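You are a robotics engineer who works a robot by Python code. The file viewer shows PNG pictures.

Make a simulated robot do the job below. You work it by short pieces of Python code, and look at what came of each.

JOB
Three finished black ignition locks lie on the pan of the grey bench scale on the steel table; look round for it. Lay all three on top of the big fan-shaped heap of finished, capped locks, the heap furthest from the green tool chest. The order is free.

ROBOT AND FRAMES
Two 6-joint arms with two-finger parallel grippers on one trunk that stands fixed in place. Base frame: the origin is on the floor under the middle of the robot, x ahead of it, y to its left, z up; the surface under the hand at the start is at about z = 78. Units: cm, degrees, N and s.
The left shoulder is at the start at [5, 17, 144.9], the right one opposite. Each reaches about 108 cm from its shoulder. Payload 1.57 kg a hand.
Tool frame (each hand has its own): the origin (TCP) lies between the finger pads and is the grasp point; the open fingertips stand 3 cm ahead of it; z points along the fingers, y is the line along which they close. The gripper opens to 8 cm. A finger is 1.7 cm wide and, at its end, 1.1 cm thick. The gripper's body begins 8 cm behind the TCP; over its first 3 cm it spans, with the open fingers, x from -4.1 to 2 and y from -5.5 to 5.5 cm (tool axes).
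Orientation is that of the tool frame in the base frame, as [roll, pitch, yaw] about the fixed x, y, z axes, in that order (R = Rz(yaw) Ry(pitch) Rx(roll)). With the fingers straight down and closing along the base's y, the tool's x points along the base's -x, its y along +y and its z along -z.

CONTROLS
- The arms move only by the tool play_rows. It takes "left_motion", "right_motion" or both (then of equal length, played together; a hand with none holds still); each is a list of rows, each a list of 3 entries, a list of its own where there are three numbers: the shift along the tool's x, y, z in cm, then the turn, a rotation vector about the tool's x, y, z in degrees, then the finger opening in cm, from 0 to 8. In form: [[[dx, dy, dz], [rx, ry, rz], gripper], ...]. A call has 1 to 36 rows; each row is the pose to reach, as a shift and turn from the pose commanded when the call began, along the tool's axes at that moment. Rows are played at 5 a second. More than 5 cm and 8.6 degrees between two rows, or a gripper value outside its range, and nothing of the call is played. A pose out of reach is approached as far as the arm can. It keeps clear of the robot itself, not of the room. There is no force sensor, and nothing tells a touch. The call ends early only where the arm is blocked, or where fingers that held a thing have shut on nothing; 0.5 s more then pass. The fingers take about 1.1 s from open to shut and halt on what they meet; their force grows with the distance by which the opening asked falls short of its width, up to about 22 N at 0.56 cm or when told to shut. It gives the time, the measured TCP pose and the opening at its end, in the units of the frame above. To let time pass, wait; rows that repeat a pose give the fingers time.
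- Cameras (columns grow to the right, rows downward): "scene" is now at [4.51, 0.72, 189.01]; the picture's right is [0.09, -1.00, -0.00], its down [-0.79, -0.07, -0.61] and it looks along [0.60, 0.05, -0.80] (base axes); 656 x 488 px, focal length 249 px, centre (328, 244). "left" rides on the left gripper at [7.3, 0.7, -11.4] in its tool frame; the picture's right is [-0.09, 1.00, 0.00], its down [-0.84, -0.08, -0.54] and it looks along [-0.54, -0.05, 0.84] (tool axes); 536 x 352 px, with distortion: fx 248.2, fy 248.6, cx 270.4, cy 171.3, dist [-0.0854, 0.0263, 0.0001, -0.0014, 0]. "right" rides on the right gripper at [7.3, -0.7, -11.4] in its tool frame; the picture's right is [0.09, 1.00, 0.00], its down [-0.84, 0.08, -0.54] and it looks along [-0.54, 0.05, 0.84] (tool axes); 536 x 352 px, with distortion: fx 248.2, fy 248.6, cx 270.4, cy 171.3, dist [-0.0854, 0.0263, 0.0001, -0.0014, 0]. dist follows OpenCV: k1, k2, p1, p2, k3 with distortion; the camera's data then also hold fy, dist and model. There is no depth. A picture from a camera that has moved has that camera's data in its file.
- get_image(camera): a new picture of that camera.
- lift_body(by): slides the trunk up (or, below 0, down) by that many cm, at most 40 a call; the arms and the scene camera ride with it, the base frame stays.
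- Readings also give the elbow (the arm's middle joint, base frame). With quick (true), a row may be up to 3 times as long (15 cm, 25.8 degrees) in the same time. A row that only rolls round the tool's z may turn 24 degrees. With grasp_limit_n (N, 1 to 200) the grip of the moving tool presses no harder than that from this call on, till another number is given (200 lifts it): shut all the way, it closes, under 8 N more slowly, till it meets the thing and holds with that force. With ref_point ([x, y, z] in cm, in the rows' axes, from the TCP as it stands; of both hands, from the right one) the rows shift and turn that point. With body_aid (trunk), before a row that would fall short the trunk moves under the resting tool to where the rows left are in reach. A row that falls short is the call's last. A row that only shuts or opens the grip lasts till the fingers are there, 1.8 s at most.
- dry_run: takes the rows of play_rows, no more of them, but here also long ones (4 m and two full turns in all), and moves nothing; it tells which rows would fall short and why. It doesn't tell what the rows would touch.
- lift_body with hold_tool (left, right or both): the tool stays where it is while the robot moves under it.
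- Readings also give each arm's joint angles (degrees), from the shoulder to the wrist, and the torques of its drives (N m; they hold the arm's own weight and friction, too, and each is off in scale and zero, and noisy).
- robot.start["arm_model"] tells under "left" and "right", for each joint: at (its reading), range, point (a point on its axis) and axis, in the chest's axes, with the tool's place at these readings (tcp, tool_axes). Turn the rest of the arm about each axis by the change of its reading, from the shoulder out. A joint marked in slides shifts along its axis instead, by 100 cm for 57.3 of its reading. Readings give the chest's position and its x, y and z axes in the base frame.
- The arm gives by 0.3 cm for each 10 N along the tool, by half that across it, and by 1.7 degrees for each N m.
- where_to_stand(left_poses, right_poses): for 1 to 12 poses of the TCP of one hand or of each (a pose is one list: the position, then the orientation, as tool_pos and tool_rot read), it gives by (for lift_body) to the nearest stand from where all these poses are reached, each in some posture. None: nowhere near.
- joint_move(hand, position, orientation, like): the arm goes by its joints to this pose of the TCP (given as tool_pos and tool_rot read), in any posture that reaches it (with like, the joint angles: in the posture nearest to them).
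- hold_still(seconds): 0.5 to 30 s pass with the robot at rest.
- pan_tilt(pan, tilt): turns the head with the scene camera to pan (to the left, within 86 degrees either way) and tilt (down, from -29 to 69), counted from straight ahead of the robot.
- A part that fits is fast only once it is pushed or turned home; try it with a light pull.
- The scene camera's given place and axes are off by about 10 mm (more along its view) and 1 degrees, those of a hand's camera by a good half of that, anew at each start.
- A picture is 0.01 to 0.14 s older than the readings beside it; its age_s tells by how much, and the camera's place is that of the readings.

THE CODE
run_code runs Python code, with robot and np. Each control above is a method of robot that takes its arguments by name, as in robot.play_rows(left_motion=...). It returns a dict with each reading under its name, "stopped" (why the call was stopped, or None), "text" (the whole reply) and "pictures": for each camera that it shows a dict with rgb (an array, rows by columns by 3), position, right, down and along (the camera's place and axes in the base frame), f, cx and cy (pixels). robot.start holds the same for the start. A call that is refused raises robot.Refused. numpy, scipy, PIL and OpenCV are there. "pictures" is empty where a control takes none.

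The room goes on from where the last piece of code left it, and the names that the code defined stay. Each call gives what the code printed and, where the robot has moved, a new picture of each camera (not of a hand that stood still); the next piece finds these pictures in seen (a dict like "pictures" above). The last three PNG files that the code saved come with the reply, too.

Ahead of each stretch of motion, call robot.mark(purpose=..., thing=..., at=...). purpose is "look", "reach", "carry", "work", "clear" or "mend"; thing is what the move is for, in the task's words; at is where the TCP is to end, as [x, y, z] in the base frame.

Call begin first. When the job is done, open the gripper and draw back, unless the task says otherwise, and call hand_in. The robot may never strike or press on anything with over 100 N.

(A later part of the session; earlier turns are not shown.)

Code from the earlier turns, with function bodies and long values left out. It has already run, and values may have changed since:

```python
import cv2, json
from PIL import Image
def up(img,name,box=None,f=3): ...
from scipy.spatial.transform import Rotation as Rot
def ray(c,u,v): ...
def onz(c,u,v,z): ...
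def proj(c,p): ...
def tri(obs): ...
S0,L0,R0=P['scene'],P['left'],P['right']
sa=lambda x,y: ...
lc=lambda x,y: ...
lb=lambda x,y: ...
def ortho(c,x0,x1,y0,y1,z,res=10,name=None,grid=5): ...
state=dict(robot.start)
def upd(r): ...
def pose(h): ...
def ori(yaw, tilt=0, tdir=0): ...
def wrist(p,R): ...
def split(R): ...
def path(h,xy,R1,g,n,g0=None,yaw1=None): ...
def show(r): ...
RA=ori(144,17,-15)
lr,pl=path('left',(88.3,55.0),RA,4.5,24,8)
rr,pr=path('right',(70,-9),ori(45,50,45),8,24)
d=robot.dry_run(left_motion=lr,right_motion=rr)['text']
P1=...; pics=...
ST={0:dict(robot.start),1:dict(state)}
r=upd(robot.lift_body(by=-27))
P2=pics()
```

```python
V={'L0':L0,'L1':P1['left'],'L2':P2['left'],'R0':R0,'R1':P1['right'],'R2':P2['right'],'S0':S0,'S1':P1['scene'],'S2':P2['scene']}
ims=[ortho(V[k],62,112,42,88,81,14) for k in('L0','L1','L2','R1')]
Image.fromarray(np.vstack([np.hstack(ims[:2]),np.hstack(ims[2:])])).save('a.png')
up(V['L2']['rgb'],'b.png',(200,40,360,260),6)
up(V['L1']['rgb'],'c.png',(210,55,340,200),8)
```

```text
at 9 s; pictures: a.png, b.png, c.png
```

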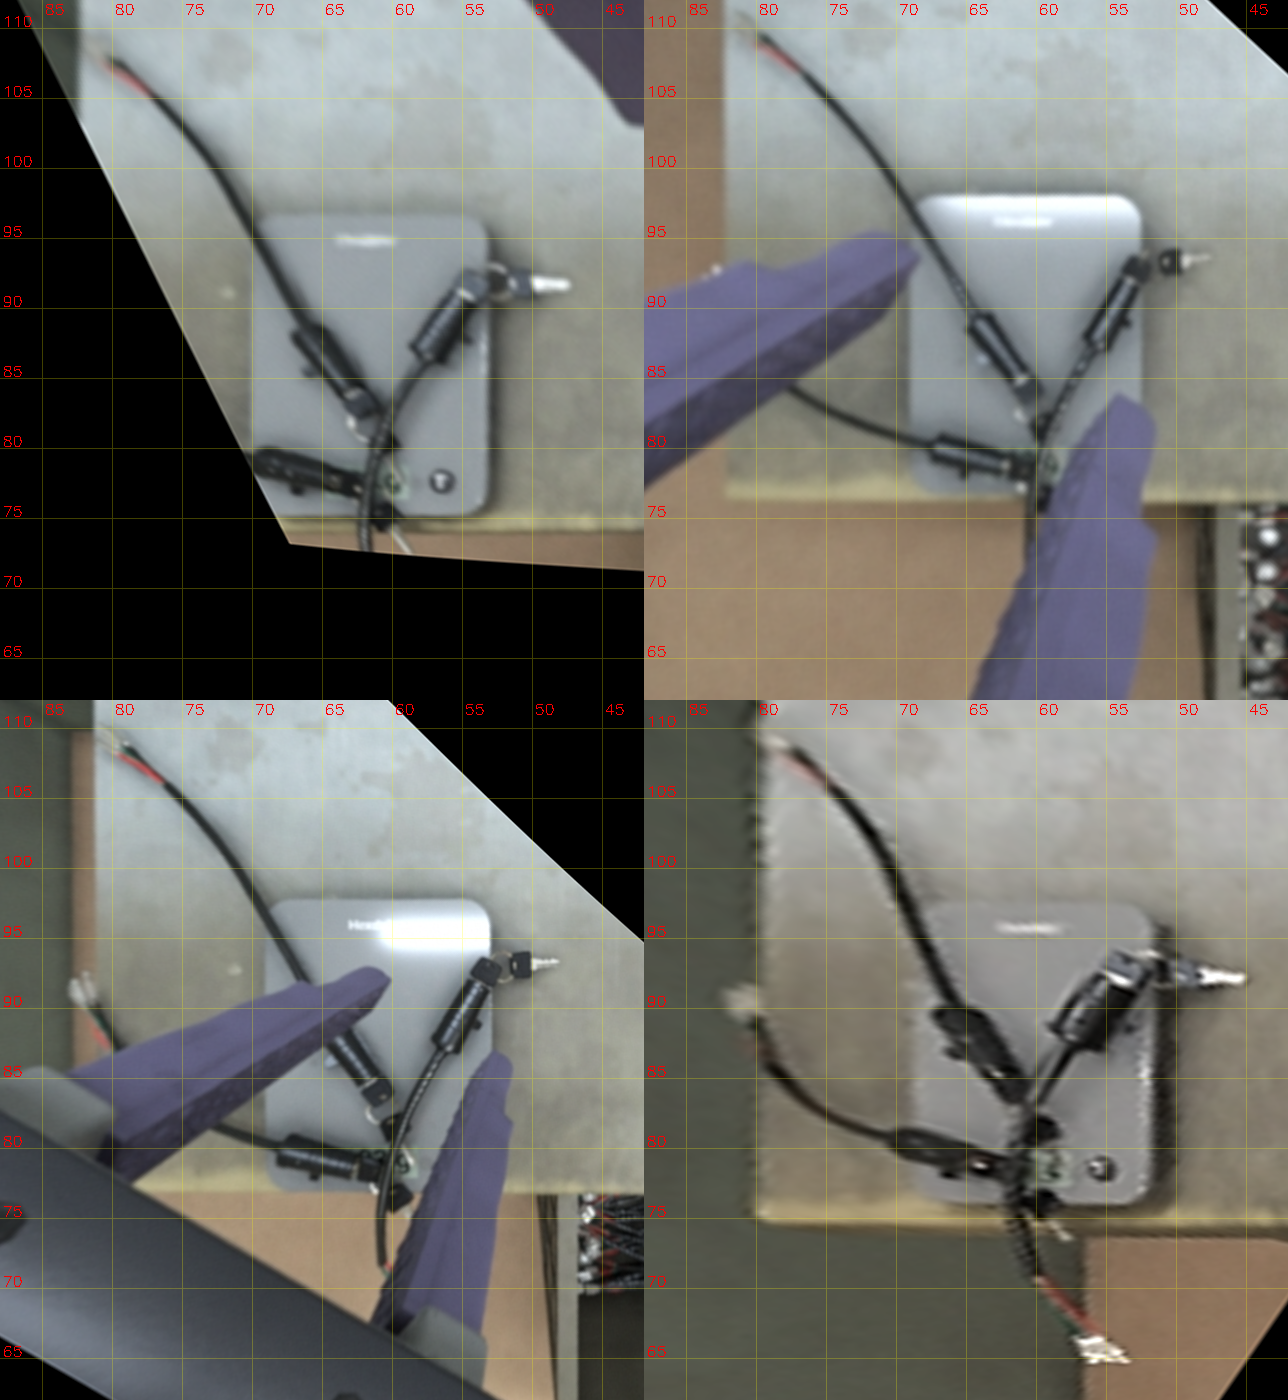

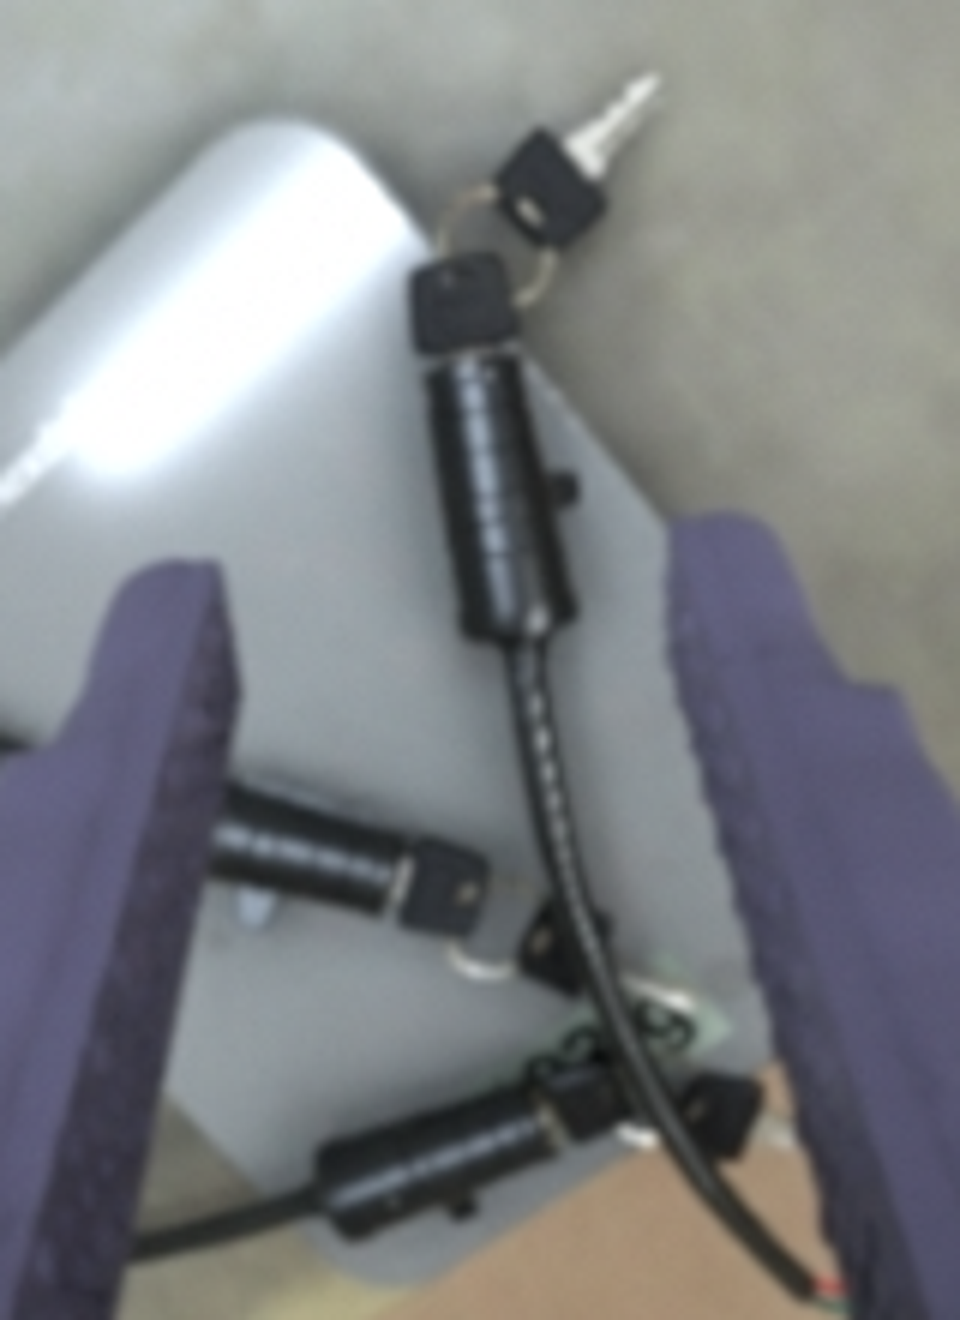

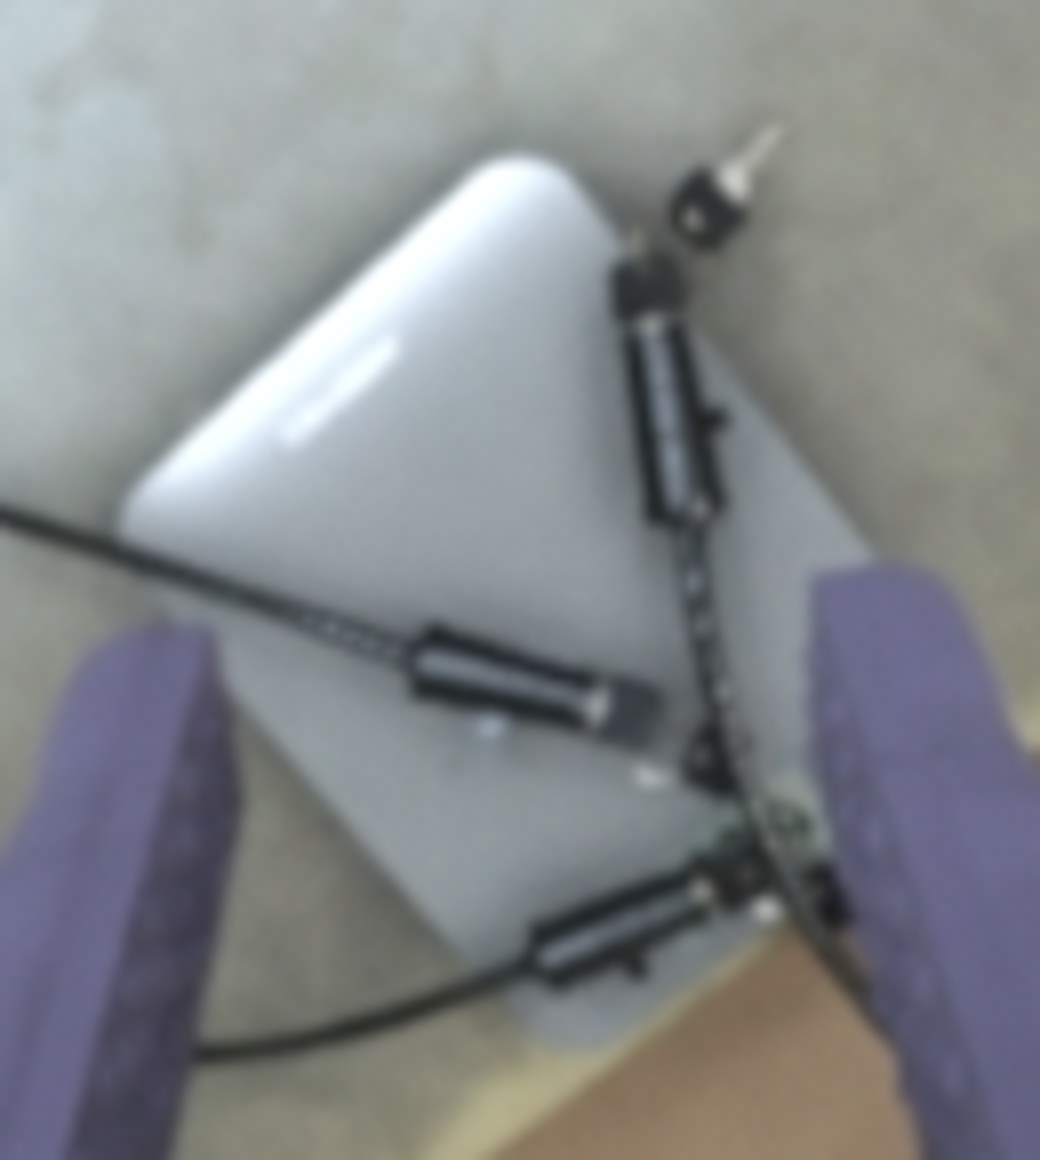

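```python
from scipy.optimize import least_squares
CAL={'L':np.zeros(6),'R':np.zeros(6),'S':np.zeros(6)}
def fix(c,e):
    M=np.stack([c['right'],c['down'],c['along']],1); M2=M@Rot.from_rotvec(e[:3],degrees=True).as_matrix()
    d=dict(c); d['position']=np.array(c['position'])+M@e[3:]; d['right'],d['down'],d['along']=M2.T; return d
def C(k): return fix(V[k],CAL[k[0]])
X1,Y1,RES=165,90,5
def gripmask(k):
    c=V[k]; h,w=c['rgb'].shape[:2]; m=np.ones((h,w),np.uint8)
    if k[0]!='S':
        m[262:]=0
        if k in('L0',) or k[0]=='R':
            cv2.fillPoly(m,[np.array([(185,128),(218,128),(218,170),(165,300),(50,300)]),np.array([(322,118),(362,118),(395,148),(490,280),(365,300),(322,185)])],0)
        else:
            cv2.fillPoly(m,[np.array([(215,128),(243,128),(243,170),(218,300),(130,300)]),np.array([(307,120),(335,120),(356,150),(420,280),(342,300),(307,160)])],0)
    return m
def orth2(k,z=78):
    c=C(k); xs=np.arange(X1,70,-1/RES); ys=np.arange(Y1,-70,-1/RES)
    X,Y=np.meshgrid(xs,ys,indexing='ij'); Pp=np.stack([X.ravel(),Y.ravel(),np.full(X.size,z)],1)
    uv=proj(c,Pp).astype(np.float32); uv[(Pp-c['position'])@c['along']<5]=-9
    u,v=uv[:,0].reshape(X.shape),uv[:,1].reshape(X.shape)
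    g=cv2.cvtColor(c['rgb'].astype(np.uint8),cv2.COLOR_RGB2GRAY).astype(np.float32)
    im=cv2.remap(g,u,v,cv2.INTER_CUBIC); m=cv2.remap(gripmask(k),u,v,cv2.INTER_NEAREST)
    m=m*(im>80)*(X>78.5)*(X<158)*(Y<82)*~((X<100)&(Y>46)&(Y<70.5))
    im=cv2.GaussianBlur(im,(0,0),1.5)-cv2.GaussianBlur(im,(0,0),7)
    return im,m.astype(np.uint8)
def matches(pairs,z=78,hw=16,sr=14,th=.8):
    O={k:orth2(k,z) for k in set(sum(pairs,()))}; out=[]
    for a,b in pairs:
        ia,ma=O[a]; ib,mb=O[b]; n=0
        ok=cv2.erode(ma&mb,np.ones((2*hw+9,2*hw+9),np.uint8))
        for i in range(hw+sr,ia.shape[0]-hw-sr-1,10):
            for j in range(hw+sr,ia.shape[1]-hw-sr-1,10):
                if not ok[i,j]: continue
                t=ia[i-hw:i+hw+1,j-hw:j+hw+1]
                gy,gx=np.gradient(t); ev=np.linalg.eigvalsh(np.cov(gx.ravel(),gy.ravel()))
                if ev[0]<.3*ev[1]: continue
                r=cv2.matchTemplate(ib[i-hw-sr:i+hw+sr+1,j-hw-sr:j+hw+sr+1],t,cv2.TM_CCOEFF_NORMED)
                y,x=np.unravel_index(r.argmax(),r.shape)
                if r.max()<th or min(x,y)==0 or max(x,y)==2*sr: continue
                dy=y-sr+.5*(r[y-1,x]-r[y+1,x])/(r[y-1,x]-2*r[y,x]+r[y+1,x]); dx=x-sr+.5*(r[y,x-1]-r[y,x+1])/(r[y,x-1]-2*r[y,x]+r[y,x+1])
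                out.append((a,proj(C(a),[X1-i/RES,Y1-j/RES,z])[0],b,proj(C(b),[X1-(i+dy)/RES,Y1-(j+dx)/RES,z])[0])); n+=1
        print(a,b,n,end='; ')
    return out
pairs=[('L0','L1'),('L0','L2'),('L1','L2'),('L0','R0'),('R0','R1'),('L0','R1'),('L1','R1'),('L2','R1'),('L1','R0'),('L2','R0'),('R0','S2'),('L0','S2'),('L1','S2'),('S1','S2'),('L0','S1'),('R0','S1'),('L1','S1')]
M=matches(pairs)
def nrm(k,uv):
    c=V[k]; o,d=ray(c,*uv); return np.linalg.solve(np.stack([c['right'],c['down'],c['along']],1),d)
def solve(M,extra=None):
    G={}
    for a,ua,b,ub in M: G.setdefault((a,b),[]).append((nrm(a,ua),nrm(b,ub)))
    G={k:np.array(v) for k,v in G.items()}
    ks=sorted(set(sum(G.keys(),())))
    def res(x):
        E={'L':x[:6],'R':x[6:12],'S':x[12:18]}; z=x[18]; out=[]
        cs={k:fix(V[k],E[k[0]]+x[19+6*i:25+6*i]) for i,k in enumerate(ks)}
        for (a,b),v in G.items():
            ps=[];dd=0
            for k,n in((a,v[:,0]),(b,v[:,1])):
                c=cs[k]; d=n@np.stack([c['right'],c['down'],c['along']]); t=((z-c['position'][2])/d[:,2]); ps.append(c['position']+d*t[:,None]); dd=dd+t**2
            out.append(((ps[0]-ps[1])[:,:2]/(np.sqrt(dd)[:,None]/250*.4)).ravel())
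        out+= [x[:6]/[.5,.5,.5,.45,.45,.6],x[6:12]/[.5,.5,.5,.45,.45,.6],x[12:18]/1.,[(z-78)/.5],x[19:]/.06]
        if extra: out.append(extra(x))
        return np.concatenate(out)
    x0=np.r_[CAL['L'],CAL['R'],CAL['S'],78,np.zeros(6*len(ks))]
    s=least_squares(res,x0,loss='soft_l1',f_scale=1.5)
    sd=np.sqrt(np.diag(np.linalg.inv(s.jac.T@s.jac)))
    CAL.update(L=s.x[:6],R=s.x[6:12],S=s.x[12:18])
    print('\n',{k:v.round(2) for k,v in CAL.items()},'z',s.x[18].round(2),'med',np.median(abs(s.fun)).round(2),'\nsd',sd[:19].round(2))
    return s.x[18]
ZT=solve(M); M=matches(pairs,ZT,sr=5,th=.75); ZT=solve(M)
```

```text
L0 L1 77; L0 L2 20; L1 L2 31; L0 R0 91; R0 R1 148; L0 R1 149; L1 R1 99; L2 R1 25; L1 R0 41; L2 R0 3; R0 S2 193; L0 S2 8; L1 S2 23; S1 S2 682; L0 S1 83; R0 S1 210; L1 S1 101; 
 {'L': array([-0.47, -0.49,  0.05,  0.04,  0.02,  0.42]), 'R': array([-0.07,  0.16, -0.31,  0.25, -0.3 , -0.02]), 'S': array([-0.06,  0.07,  0.56, -0.43,  1.01,  0.92])} z 77.9 med 0.13 
sd [0.08 0.07 0.1  0.08 0.11 0.14 0.06 0.08 0.08 0.13 0.14 0.13 0.07 0.1
 0.09 0.24 0.16 0.26 0.13]
L0 L1 89; L0 L2 31; L1 L2 30; L0 R0 111; R0 R1 142; L0 R1 153; L1 R1 99; L2 R1 27; L1 R0 46; L2 R0 2; R0 S2 236; L0 S2 150; L1 S2 26; S1 S2 727; L0 S1 243; R0 S1 210; L1 S1 105; 
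 {'L': array([-0.45, -0.43, -0.01,  0.04,  0.06,  0.4 ]), 'R': array([-0.06,  0.19, -0.35,  0.28, -0.26,  0.02]), 'S': array([-0.05,  0.04,  0.5 , -0.37,  1.01,  0.98])} z 77.92 med 0.12 
sd [0.07 0.07 0.1  0.08 0.11 0.14 0.06 0.08 0.08 0.13 0.14 0.13 0.06 0.09
 0.1  0.22 0.14 0.26 0.13]
at 9 s; pictures: none, as the robot has not moved
```

```python
l2=lambda x,y:(C('L2'),200+x/6-.5,40+y/6-.5)
l1=lambda x,y:(C('L1'),210+x/8-.5,55+y/8-.5)
l0=lambda x,y:(C('L0'),390+x/6-.5,y/6-.5)
def fo(k,x,y,ox,oy): # from the rectified sheet
    return (C(k),*proj(V[k],[112-(y-oy)/14,88-(x-ox)/14,81])[0])
r1=lambda x,y:fo('R1',x,y,644,700)
r2=lambda x,y:(C('R2'),535-(x/4-.5),351-(170+y/4-.5))
print('logo',tri([l0(468,686),l1(341,390),r1(1029,928),r2(735,184)]))
print('button',tri([l0(468,200),r1(1101,1168),r2(537,227)]))
print('A pin',tri([l0(340,513),l1(716,418),l2(566,489),r1(1130,1028)]))
print('A keytip',tri([l0(120,633),l1(782,124),l2(658,74),r1(1246,979),r2(775,253)]))
print('A key head',tri([l0(297,620),l1(648,283),l2(464,303),r1(1135,966)]))
print('A front',tri([l0(318,598),l1(655,322),l2(473,355)]))
print('A rear',tri([l0(425,470),l1(685,522),l2(522,635)]))
print('B pin',tri([l0(665,424),l1(488,727),l2(256,907),r1(945,1048)]))
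print('B keyhead',tri([l0(582,362),l1(633,713),l2(445,886)]))
print('C pin',tri([l0(795,150),l1(636,968),l2(460,1210)]))
for n,a,b in(('A',l2(473,355),l2(522,635)),('B',l1(598,705),l1(415,660)),('C',l2(545,1115),l2(330,1195)),('A1',l1(655,322),l1(685,522)),('C1',l1(707,887),l1(535,960))):
    p,q=onz(*a,81.3),onz(*b,81.3); print(n,p.round(2),q.round(2),np.linalg.norm(q-p).round(2),np.degrees(np.arctan2(*(q-p)[1::-1])).round(1))
print('width',np.linalg.norm(onz(*l2(460,610),81.3)-onz(*l2(576,592),81.3)),np.linalg.norm(onz(*l2(430,400),81.3)-onz(*l2(525,384),81.3)))
p,R=pose('left')
im=cv2.resize(V['L2']['rgb'][40:260,200:360].astype(np.uint8),None,fx=6,fy=6,interpolation=cv2.INTER_CUBIC)
for sy in(-1,1):
    for x in(-.85,0,.85):
        for z in(3,2,1,0):
            u=proj(C('L2'),p+R.apply([x,sy*2.255,z]))[0]; cv2.circle(im,(int((u[0]-199.5)*6),int((u[1]-39.5)*6)),4,(255,255*(z!=3),0),-1)
Image.fromarray(im).save('b.png')
ims=[ortho(C(k),62,112,42,88,80.2,14) for k in('L0','L1','L2','R1')]
Image.fromarray(np.vstack([np.hstack(ims[:2]),np.hstack(ims[2:])])).save('a.png')
# heap height by plane sweep
def og(k,z,res=5):
    c=C(k); xs=np.arange(125,75,-1/res); ys=np.arange(40,-5,-1/res); X,Y=np.meshgrid(xs,ys,indexing='ij')
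    uv=proj(c,np.stack([X.ravel(),Y.ravel(),np.full(X.size,z)],1)).astype(np.float32); u,v=uv[:,0].reshape(X.shape),uv[:,1].reshape(X.shape)
    return cv2.remap(c['rgb'].astype(np.uint8),u,v,cv2.INTER_CUBIC)
ims=[ortho(C(k),75,125,-5,40,84,14) for k in('L0','R0','S2','R1')]
Image.fromarray((255*(np.vstack([np.hstack(ims[:2]),np.hstack(ims[2:])])/255)**.7).astype(np.uint8)).save('c.png')
```

```text
logo (array([96.03, 61.89, 79.84]), [0.12, 0.09, 0.06, 0.07])
button (array([78.49, 56.31, 80.04]), [0.04, 0.06, 0.06])
A pin (array([88.65, 54.39, 80.1 ]), [0.22, 0.13, 0.07, 0.15])
A keytip (array([93.45, 48.18, 78.26]), [0.07, 0.21, 0.07, 0.12, 0.07])
A key head (array([92.63, 53.54, 80.49]), [0.25, 0.14, 0.19, 0.31])
A front (array([91.64, 54.01, 80.98]), [0.11, 0.16, 0.07])
A rear (array([87.07, 56.65, 81.18]), [0.04, 0.08, 0.05])
B pin (array([86.13, 64.43, 81.8 ]), [0.24, 0.16, 0.07, 0.09])
B keyhead (array([83.9 , 61.23, 81.01]), [0.15, 0.12, 0.09])
C pin (array([77.9 , 65.97, 80.92]), [0.08, 0.12, 0.07])
A [91.6  54.04 81.3 ] [87.05 56.66 81.3 ] 5.26 150.1
B [84.77 61.69 81.3 ] [89.03 64.88 81.3 ] 5.32 36.9
C [78.77 62.84 81.3 ] [80.02 67.96 81.3 ] 5.27 76.3
A1 [91.75 53.88 81.3 ] [87.15 56.6  81.3 ] 5.34 149.3
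C1 [78.73 62.63 81.3 ] [80.11 67.97 81.3 ] 5.51 75.5
width 2.234926030362795 1.7727758981439168
at 9 s; pictures: b.png, a.png, c.png
```

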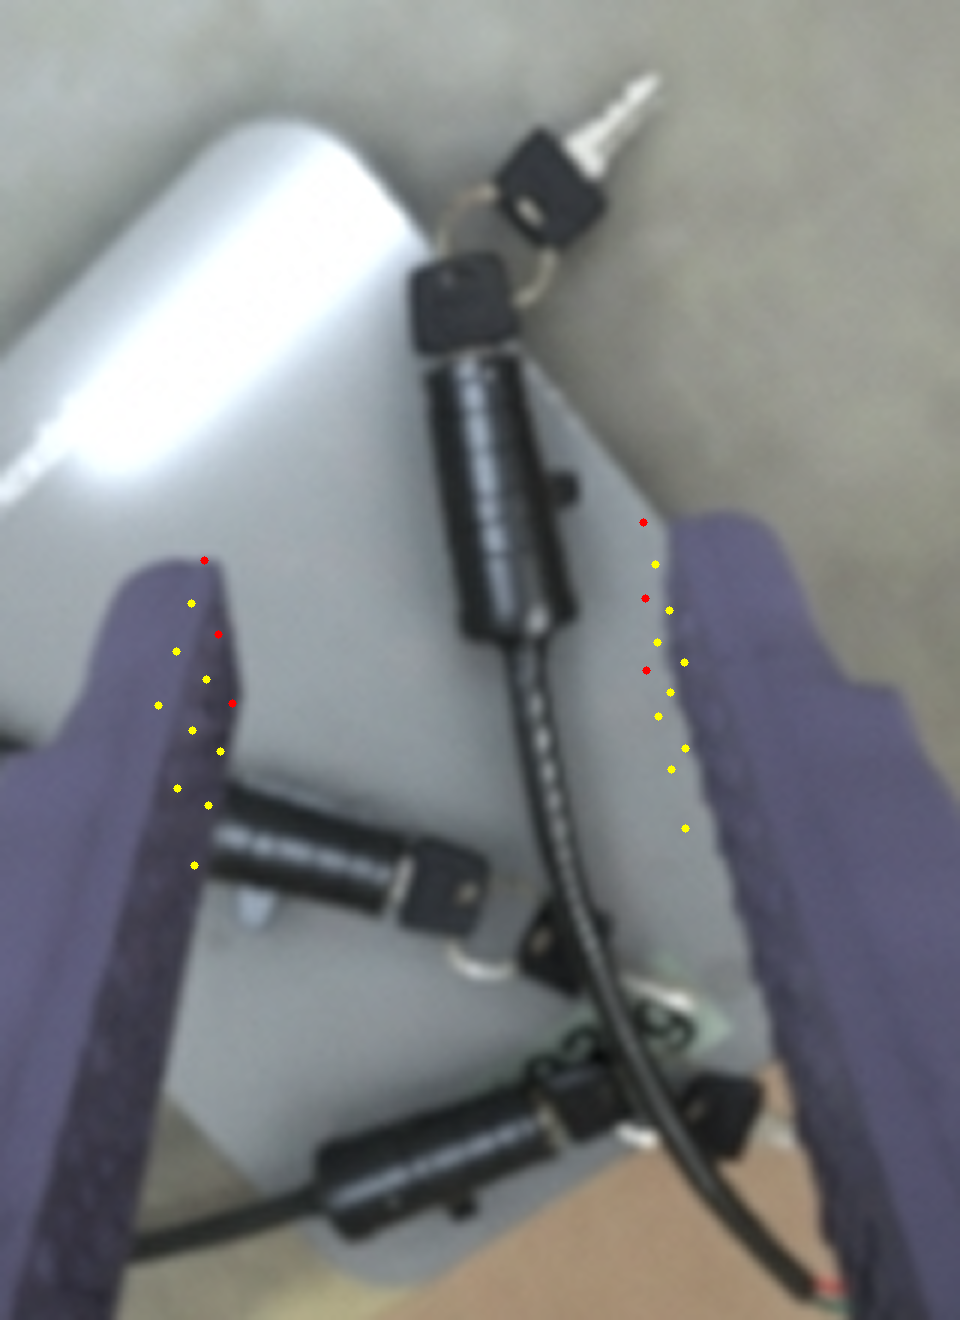

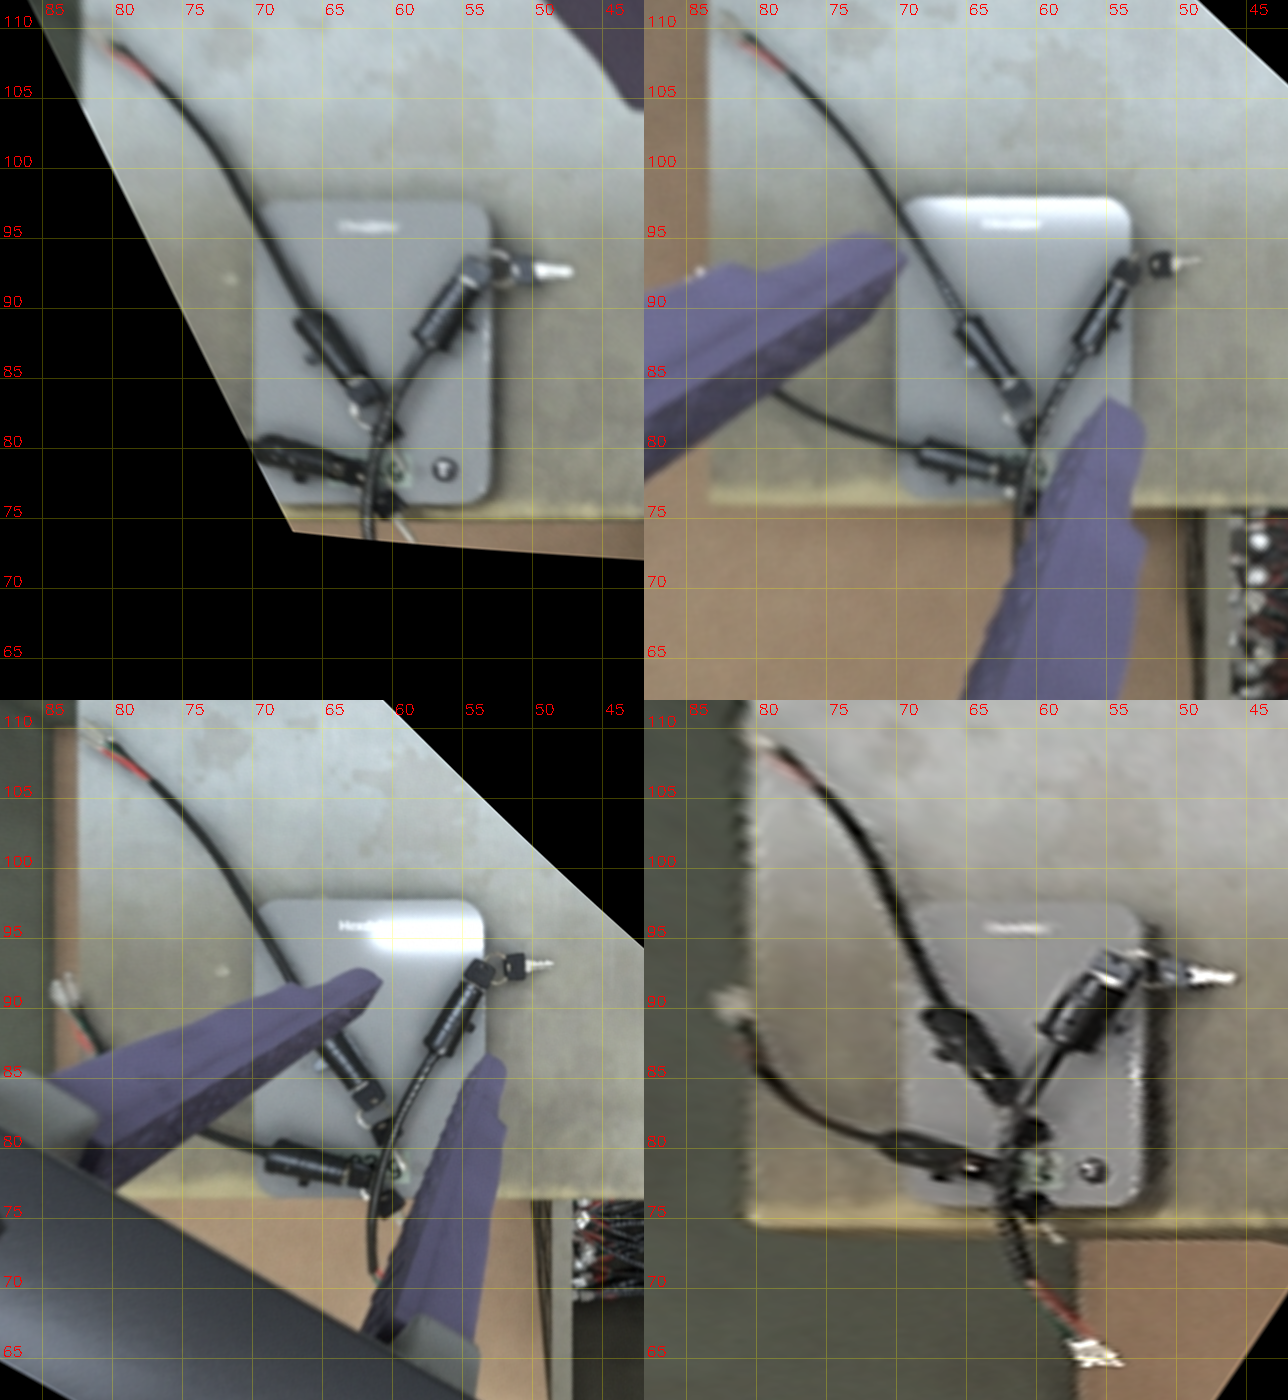

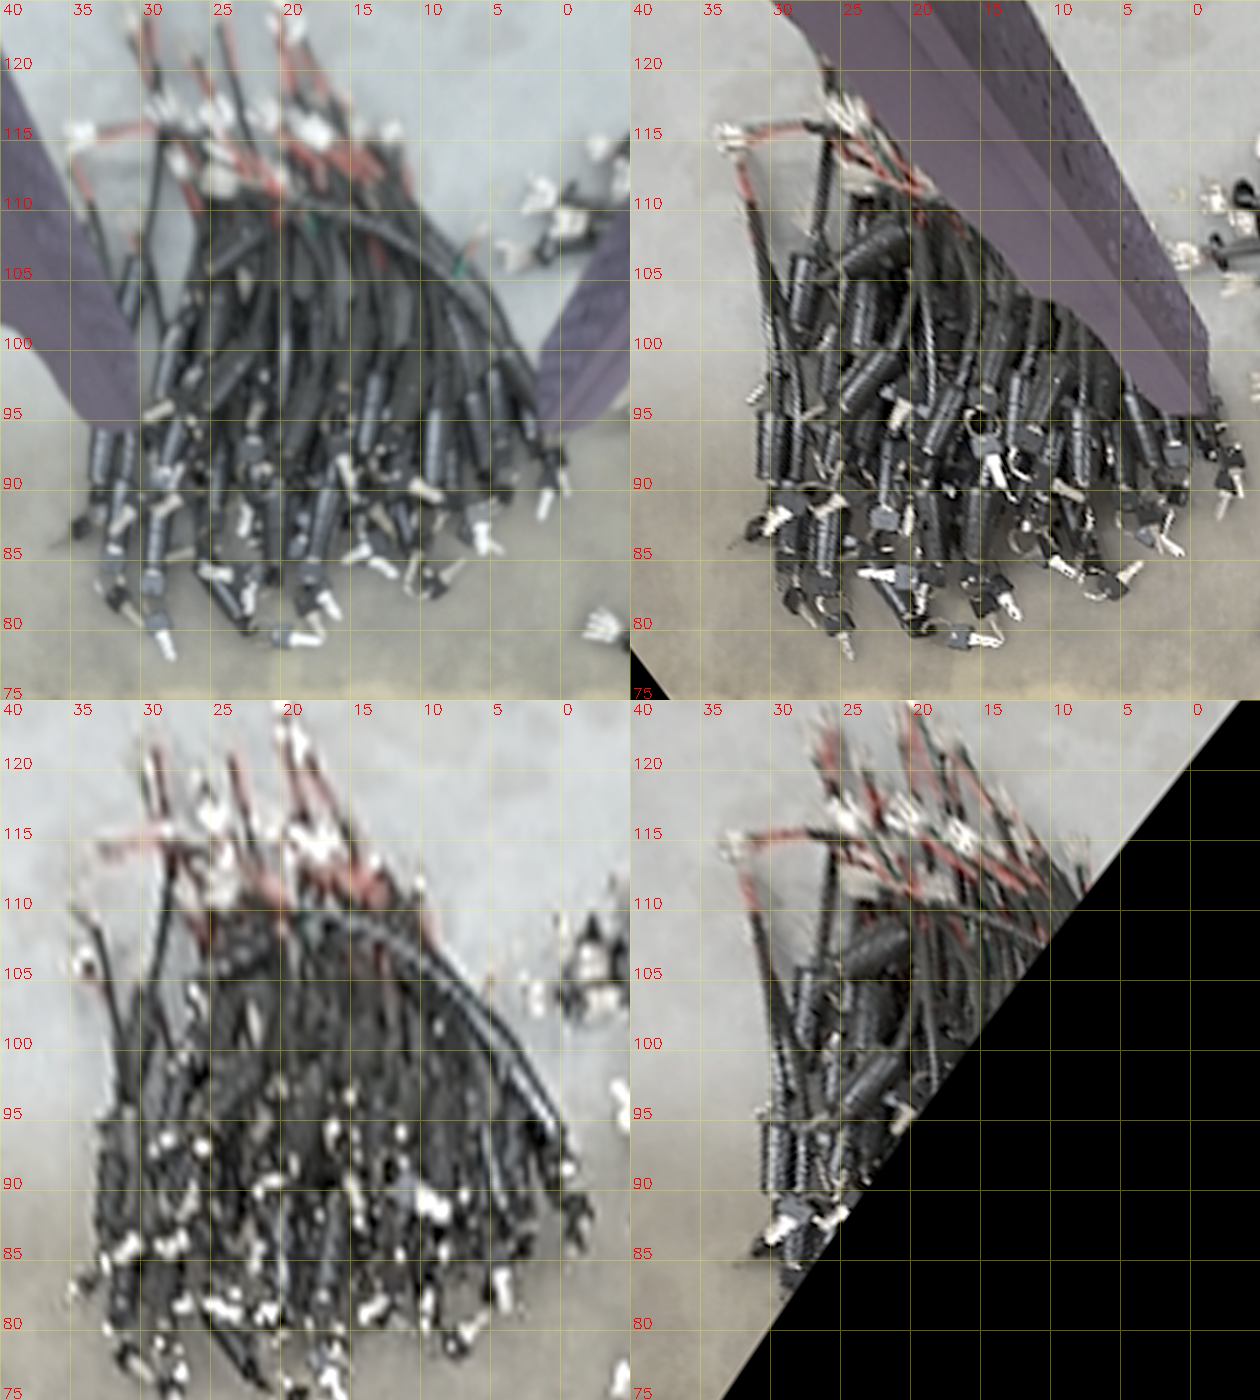

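```python
p2,R2_=pose('left')
def fing(x):
    c=fix(V['L2'],x[:6]); u=proj(c,[p2+R2_.apply([.85,s*2.255,3]) for s in(-1,1)]).mean(0)
    return (u-np.array([199.5+443/6,39.5+541/6]))/[.25,1.0]
def fing4(x): return np.tile(fing(x)/2,4)
ZT=solve(M,fing4)
ZP=79.9
print('logo',tri([l0(468,686),l1(341,390),r1(1029,928),r2(735,184)]))
a,b=onz(*l2(473,355),81),onz(*l2(520,635),81); ax=(b-a)/np.linalg.norm(b-a); print(a,b,np.degrees(np.arctan2(ax[1],ax[0])))
def grasp_tcp(G,R,op,clear=.2):
    z=R.as_matrix()[:,2]
    low=min(R.apply([sx*.85,sy*(op/2+.8),3])[2] for sx in(-1,1) for sy in(-1,1))
    tz=ZP+clear-low; d=(G[2]-tz)/z[2]; print('barrel axis',round(d,2),'ahead of TCP')
    return G-d*z,d
GA=b-1.2*ax; RA=ori(150,19.5,-24)
TA,dA=grasp_tcp(GA,RA,4.0); print(GA,TA)
lr,pl=path('left',TA,RA,4.0,3)
d=robot.dry_run(left_motion=lr)['text'];print(d)
if 'every row' in d:
    robot.mark(purpose='reach',thing='first ignition lock on the scale',at=TA.round(1).tolist())
    r=upd(robot.play_rows(left_motion=lr));show(r)
    r=upd(robot.lift_body(by=float(TA[2]-r['left_tool_pos'][2])));show(r)
    def snap(n):
        Pn=pics(); V['L%d'%n],V['R%d'%n],V['S%d'%n]=Pn['left'],Pn['right'],Pn['scene']; ST[n]=dict(state)
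    snap(3)
    up(V['L3']['rgb'],'a.png',(130,0,430,280),4)
    up(V['R3']['rgb'][::-1,::-1],'b.png',(40,120,400,320),4)
```

```text
{'L': array([-0.43, -0.41,  0.02, -0.16,  0.11,  0.31]), 'R': array([-0.06,  0.2 , -0.33,  0.14, -0.19, -0.09]), 'S': array([-0.05,  0.03,  0.52, -0.28,  1.02,  0.67])} z 77.87 med 0.12 
sd [0.07 0.07 0.09 0.02 0.06 0.13 0.06 0.08 0.08 0.12 0.12 0.12 0.06 0.08
 0.09 0.2  0.14 0.22 0.12]
logo (array([96.13, 61.97, 79.8 ]), [0.11, 0.07, 0.05, 0.1])
[91.72078076 54.21646856 81.        ] [87.11967566 56.90639248 81.        ] 149.68834975846823
barrel axis 2.45 ahead of TCP
[88.15562719 56.30074867 81.        ] [87.40904457 56.63314867 83.30780446]
left end [87.41 56.63 97.09] wrist radius 86.8
every row is in reach
None {'time': 10.5, 'left_tool_pos': [87.34, 56.66, 96.93], 'left_tool_rot': [-177.8, -19.6, -30.2], 'left_width': 4.01, 'left_joint angles': [29.4, 0.0, 13.2, 13.5, 16.0, -78.2, 119.1], 'left_joint torques': [-0.11, -0.05, 0.02, -0.1, 0.19, 0.28, 0.04], 'right_tool_pos': [69.87, -8.89, 103.72], 'chest position': [0.11, 0.02, 117.88]}
None {'time': 12.6, 'left_tool_pos': [87.35, 56.54, 83.43], 'left_tool_rot': [-177.8, -19.6, -30.2], 'left_width': 4.01, 'left_joint angles': [29.4, 0.0, 13.2, 13.5, 15.9, -78.3, 119.1], 'left_joint torques': [-0.36, -0.04, 0.36, 0.28, 0.22, 0.13, 0.05], 'right_tool_pos': [69.89, -8.98, 90.17], 'chest position': [0.14, 0.04, 104.3]}
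at 13 s; pictures: scene, right, left, a.png, b.png
```

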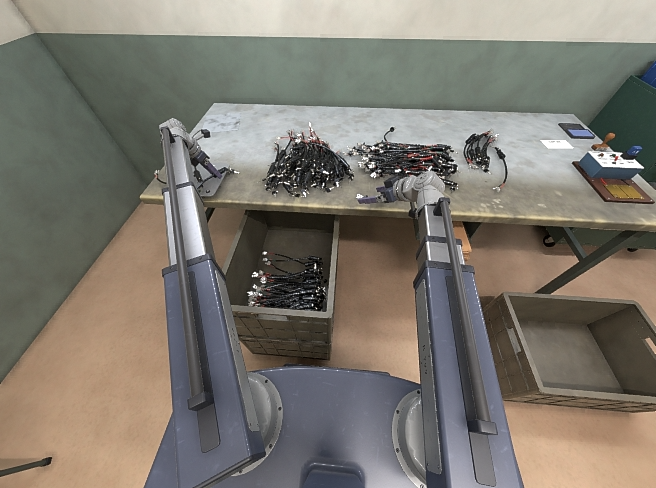

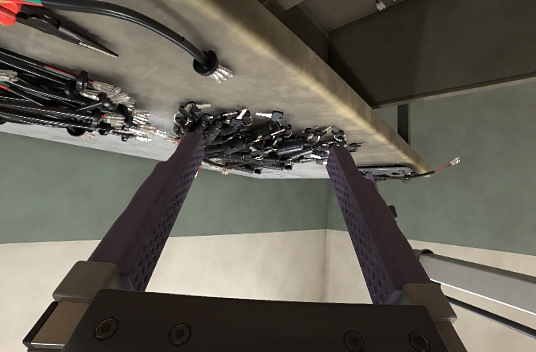

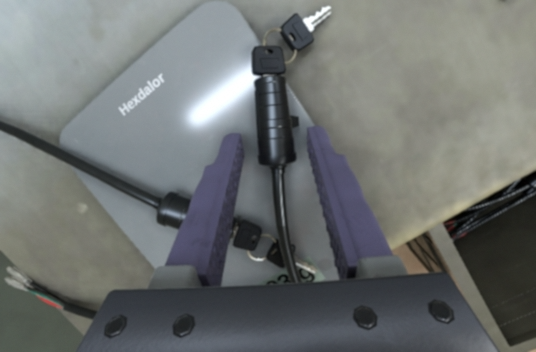

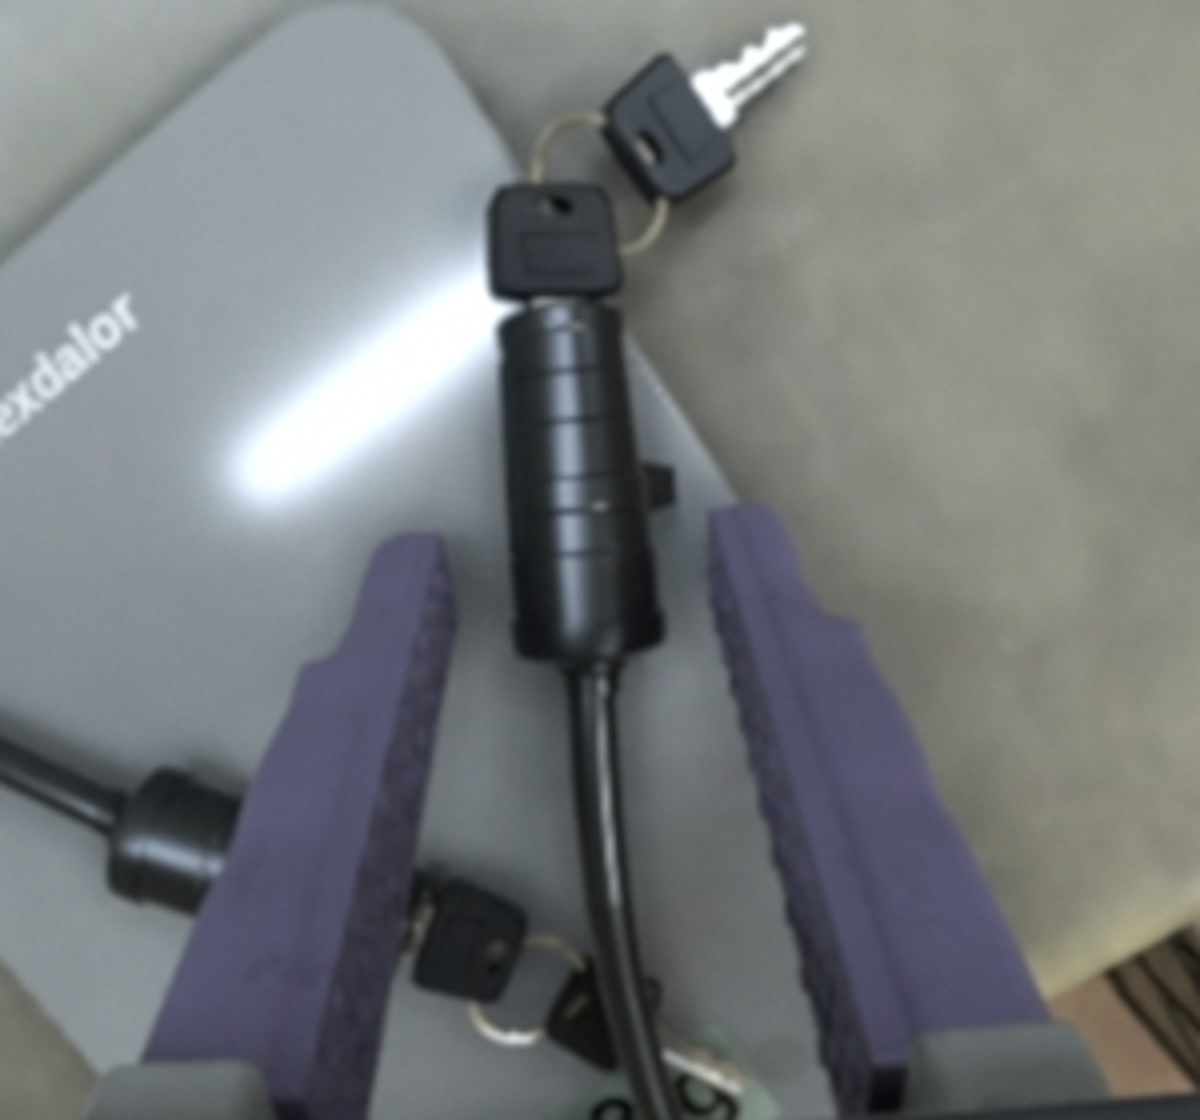

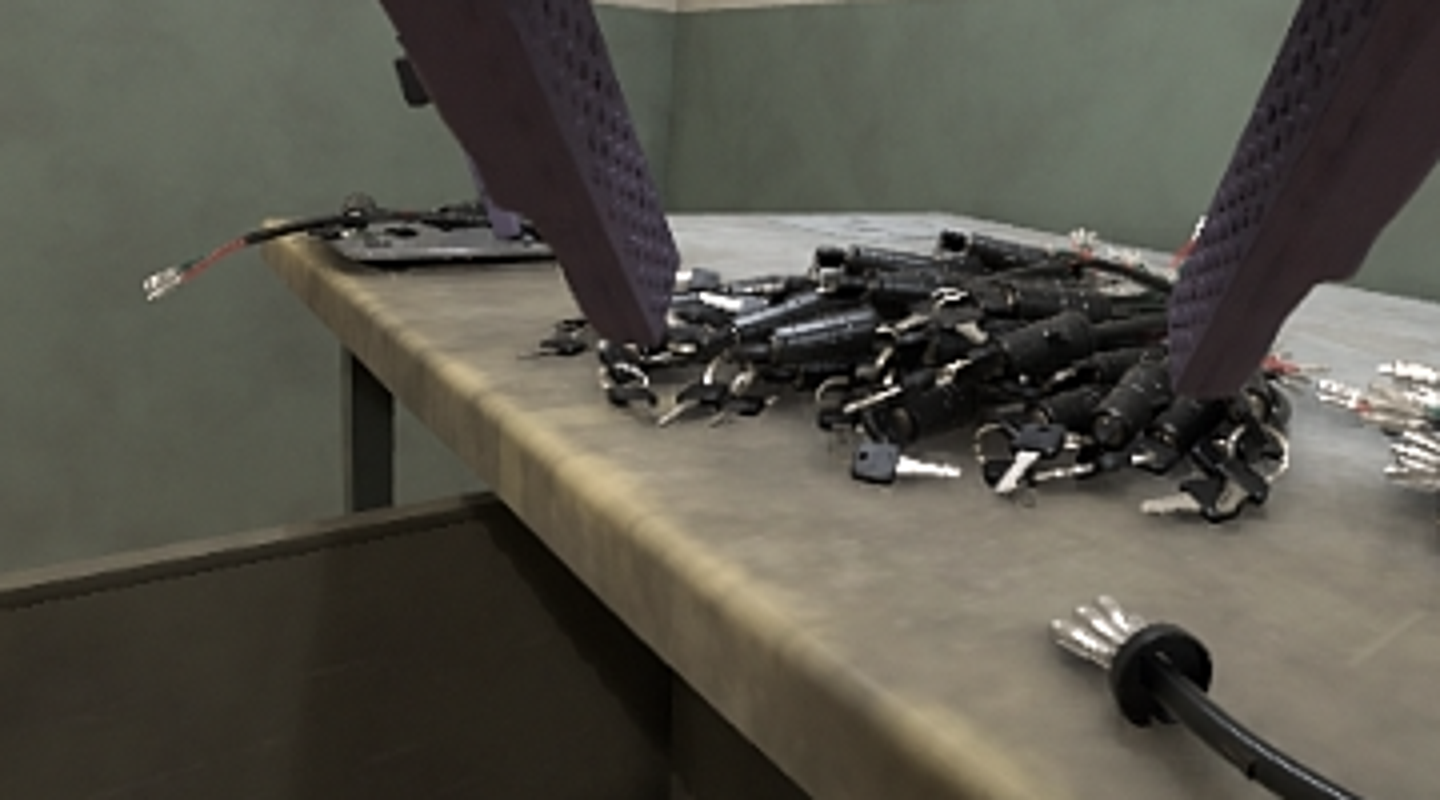

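```python
l3=lambda x,y:(C('L3'),130+x/4-.5,y/4-.5)
r3=lambda x,y:(C('R3'),535-(40+x/4-.5),351-(120+y/4-.5))
print('pin',tri([l0(340,513),l2(566,489),l3(660,486)]))
print('keytip',tri([l0(120,633),l2(658,74),l3(803,30)]))
print('keyhead',tri([l0(297,620),l2(464,303),l3(555,242)]))
print('cable root',tri([l0(430,466),l2(522,642),l3(594,665)]))
print('cable end A',tri([r1(1100,1350),r2(328,280),r3(160,285)]))
print('sleeve end A',tri([r1(1040,1278),r2(410,227),r3(248,240),l2(812,1290)]))
print('button',tri([l0(468,200),r1(1101,1168),r2(537,227),r3(402,246)]))
print('heap top key',tri([r3(953,243),r2(1095,243),(C('R0'),*proj(C('R0'),[105.3,26.3,84])[0])]))
print('heap key2',tri([r3(830,257),r2(978,285),(C('R0'),*proj(C('R0'),[95.5,25,84])[0])]))
p,R=pose('left')
for s in(-1,1):
    for x in(-.85,.85):
        q=p+R.apply([x,s*2.5,3]); u=proj(C('R3'),q)[0]; print(q.round(2),((535-u[0]-40+.5)*4).round(),((351-u[1]-120+.5)*4).round())
up(V['R3']['rgb'][::-1,::-1],'b.png',(110,150,200,200),14)
```

```text
pin (array([88.65, 54.44, 80.31]), [0.02, 0.09, 0.09])
keytip (array([93.53, 48.26, 77.94]), [0.03, 0.1, 0.08])
keyhead (array([92.56, 53.71, 80.49]), [0.03, 0.07, 0.07])
cable root (array([86.95, 56.85, 81.04]), [0.01, 0.12, 0.11])
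cable end A (array([65.67, 60.8 , 76.78]), [0.02, 0.1, 0.08])
sleeve end A (array([70.88, 61.57, 79.55]), [0.27, 0.12, 0.14, 0.1])
button (array([78.91, 56.23, 79.96]), [0.4, 0.36, 0.45, 1.18])
heap top key (array([105.63,  26.31,  83.81]), [0.22, 0.21, 0.26])
heap key2 (array([95.79, 25.89, 83.12]), [0.21, 0.03, 0.18])
[88.81 58.71 80.41] 509.0 229.0
[90.2  57.91 80.98] 530.0 223.0
[86.36 54.36 80.23] 497.0 240.0
[87.74 53.56 80.8 ] 520.0 234.0
at 13 s; pictures: b.png
```

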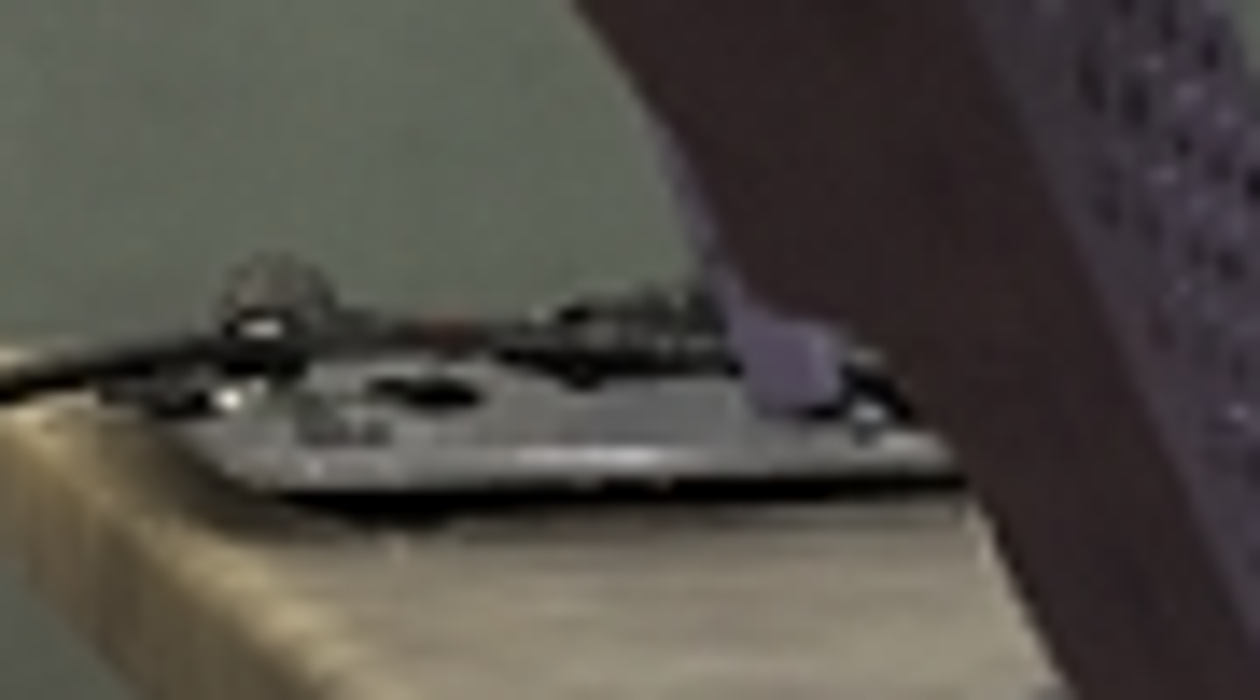

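```python
r=upd(robot.lift_body(by=-0.28));show(r)
r=upd(robot.play_rows(left_motion=[[[0,0,0],[0,0,0],0]]));show(r)
if 1.5<r['left_width']<2.8:
    robot.mark(purpose='carry',thing='first ignition lock to the fan-shaped heap',at=[98,18,87])
    r=upd(robot.lift_body(by=14));show(r)
snap(4)
up(V['L4']['rgb'],'a.png',None,2.5)
up(V['R4']['rgb'][::-1,::-1],'b.png',(40,140,400,340),4)
up(V['S4']['rgb'],'c.png',(120,100,420,260),5)
```

```text
None {'time': 13.5, 'left_tool_pos': [87.31, 56.64, 83.21], 'left_tool_rot': [-177.8, -19.4, -30.2], 'left_width': 4.01, 'left_joint angles': [29.4, 0.0, 13.2, 13.5, 15.9, -78.3, 119.1], 'left_joint torques': [0.36, -0.04, -0.16, -0.19, 0.27, 0.18, 0.0], 'right_tool_pos': [69.88, -9.03, 89.82], 'chest position': [0.11, 0.02, 103.87]}
None {'time': 14.2, 'left_tool_pos': [87.28, 56.59, 83.19], 'left_tool_rot': [-177.8, -19.3, -30.3], 'left_width': 2.18, 'left_joint angles': [29.3, 0.0, 13.2, 13.5, 15.8, -78.4, 119.2], 'left_joint torques': [-0.1, -0.02, -0.11, -0.09, 0.32, 0.18, 0.0], 'right_tool_pos': [69.9, -9.01, 89.82], 'chest position': [0.11, 0.02, 103.87]}
None {'time': 16.4, 'left_tool_pos': [87.44, 56.59, 97.11], 'left_tool_rot': [-177.9, -19.4, -30.2], 'left_width': 2.18, 'left_joint angles': [29.3, 0.0, 13.2, 13.6, 15.9, -78.3, 119.2], 'left_joint torques': [-0.03, -0.05, -0.15, -0.37, 0.38, 0.24, -0.03], 'right_tool_pos': [69.89, -9.04, 103.77], 'chest position': [0.1, 0.12, 117.99]}
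at 17 s; pictures: scene, right, left, a.png, b.png, c.png
```

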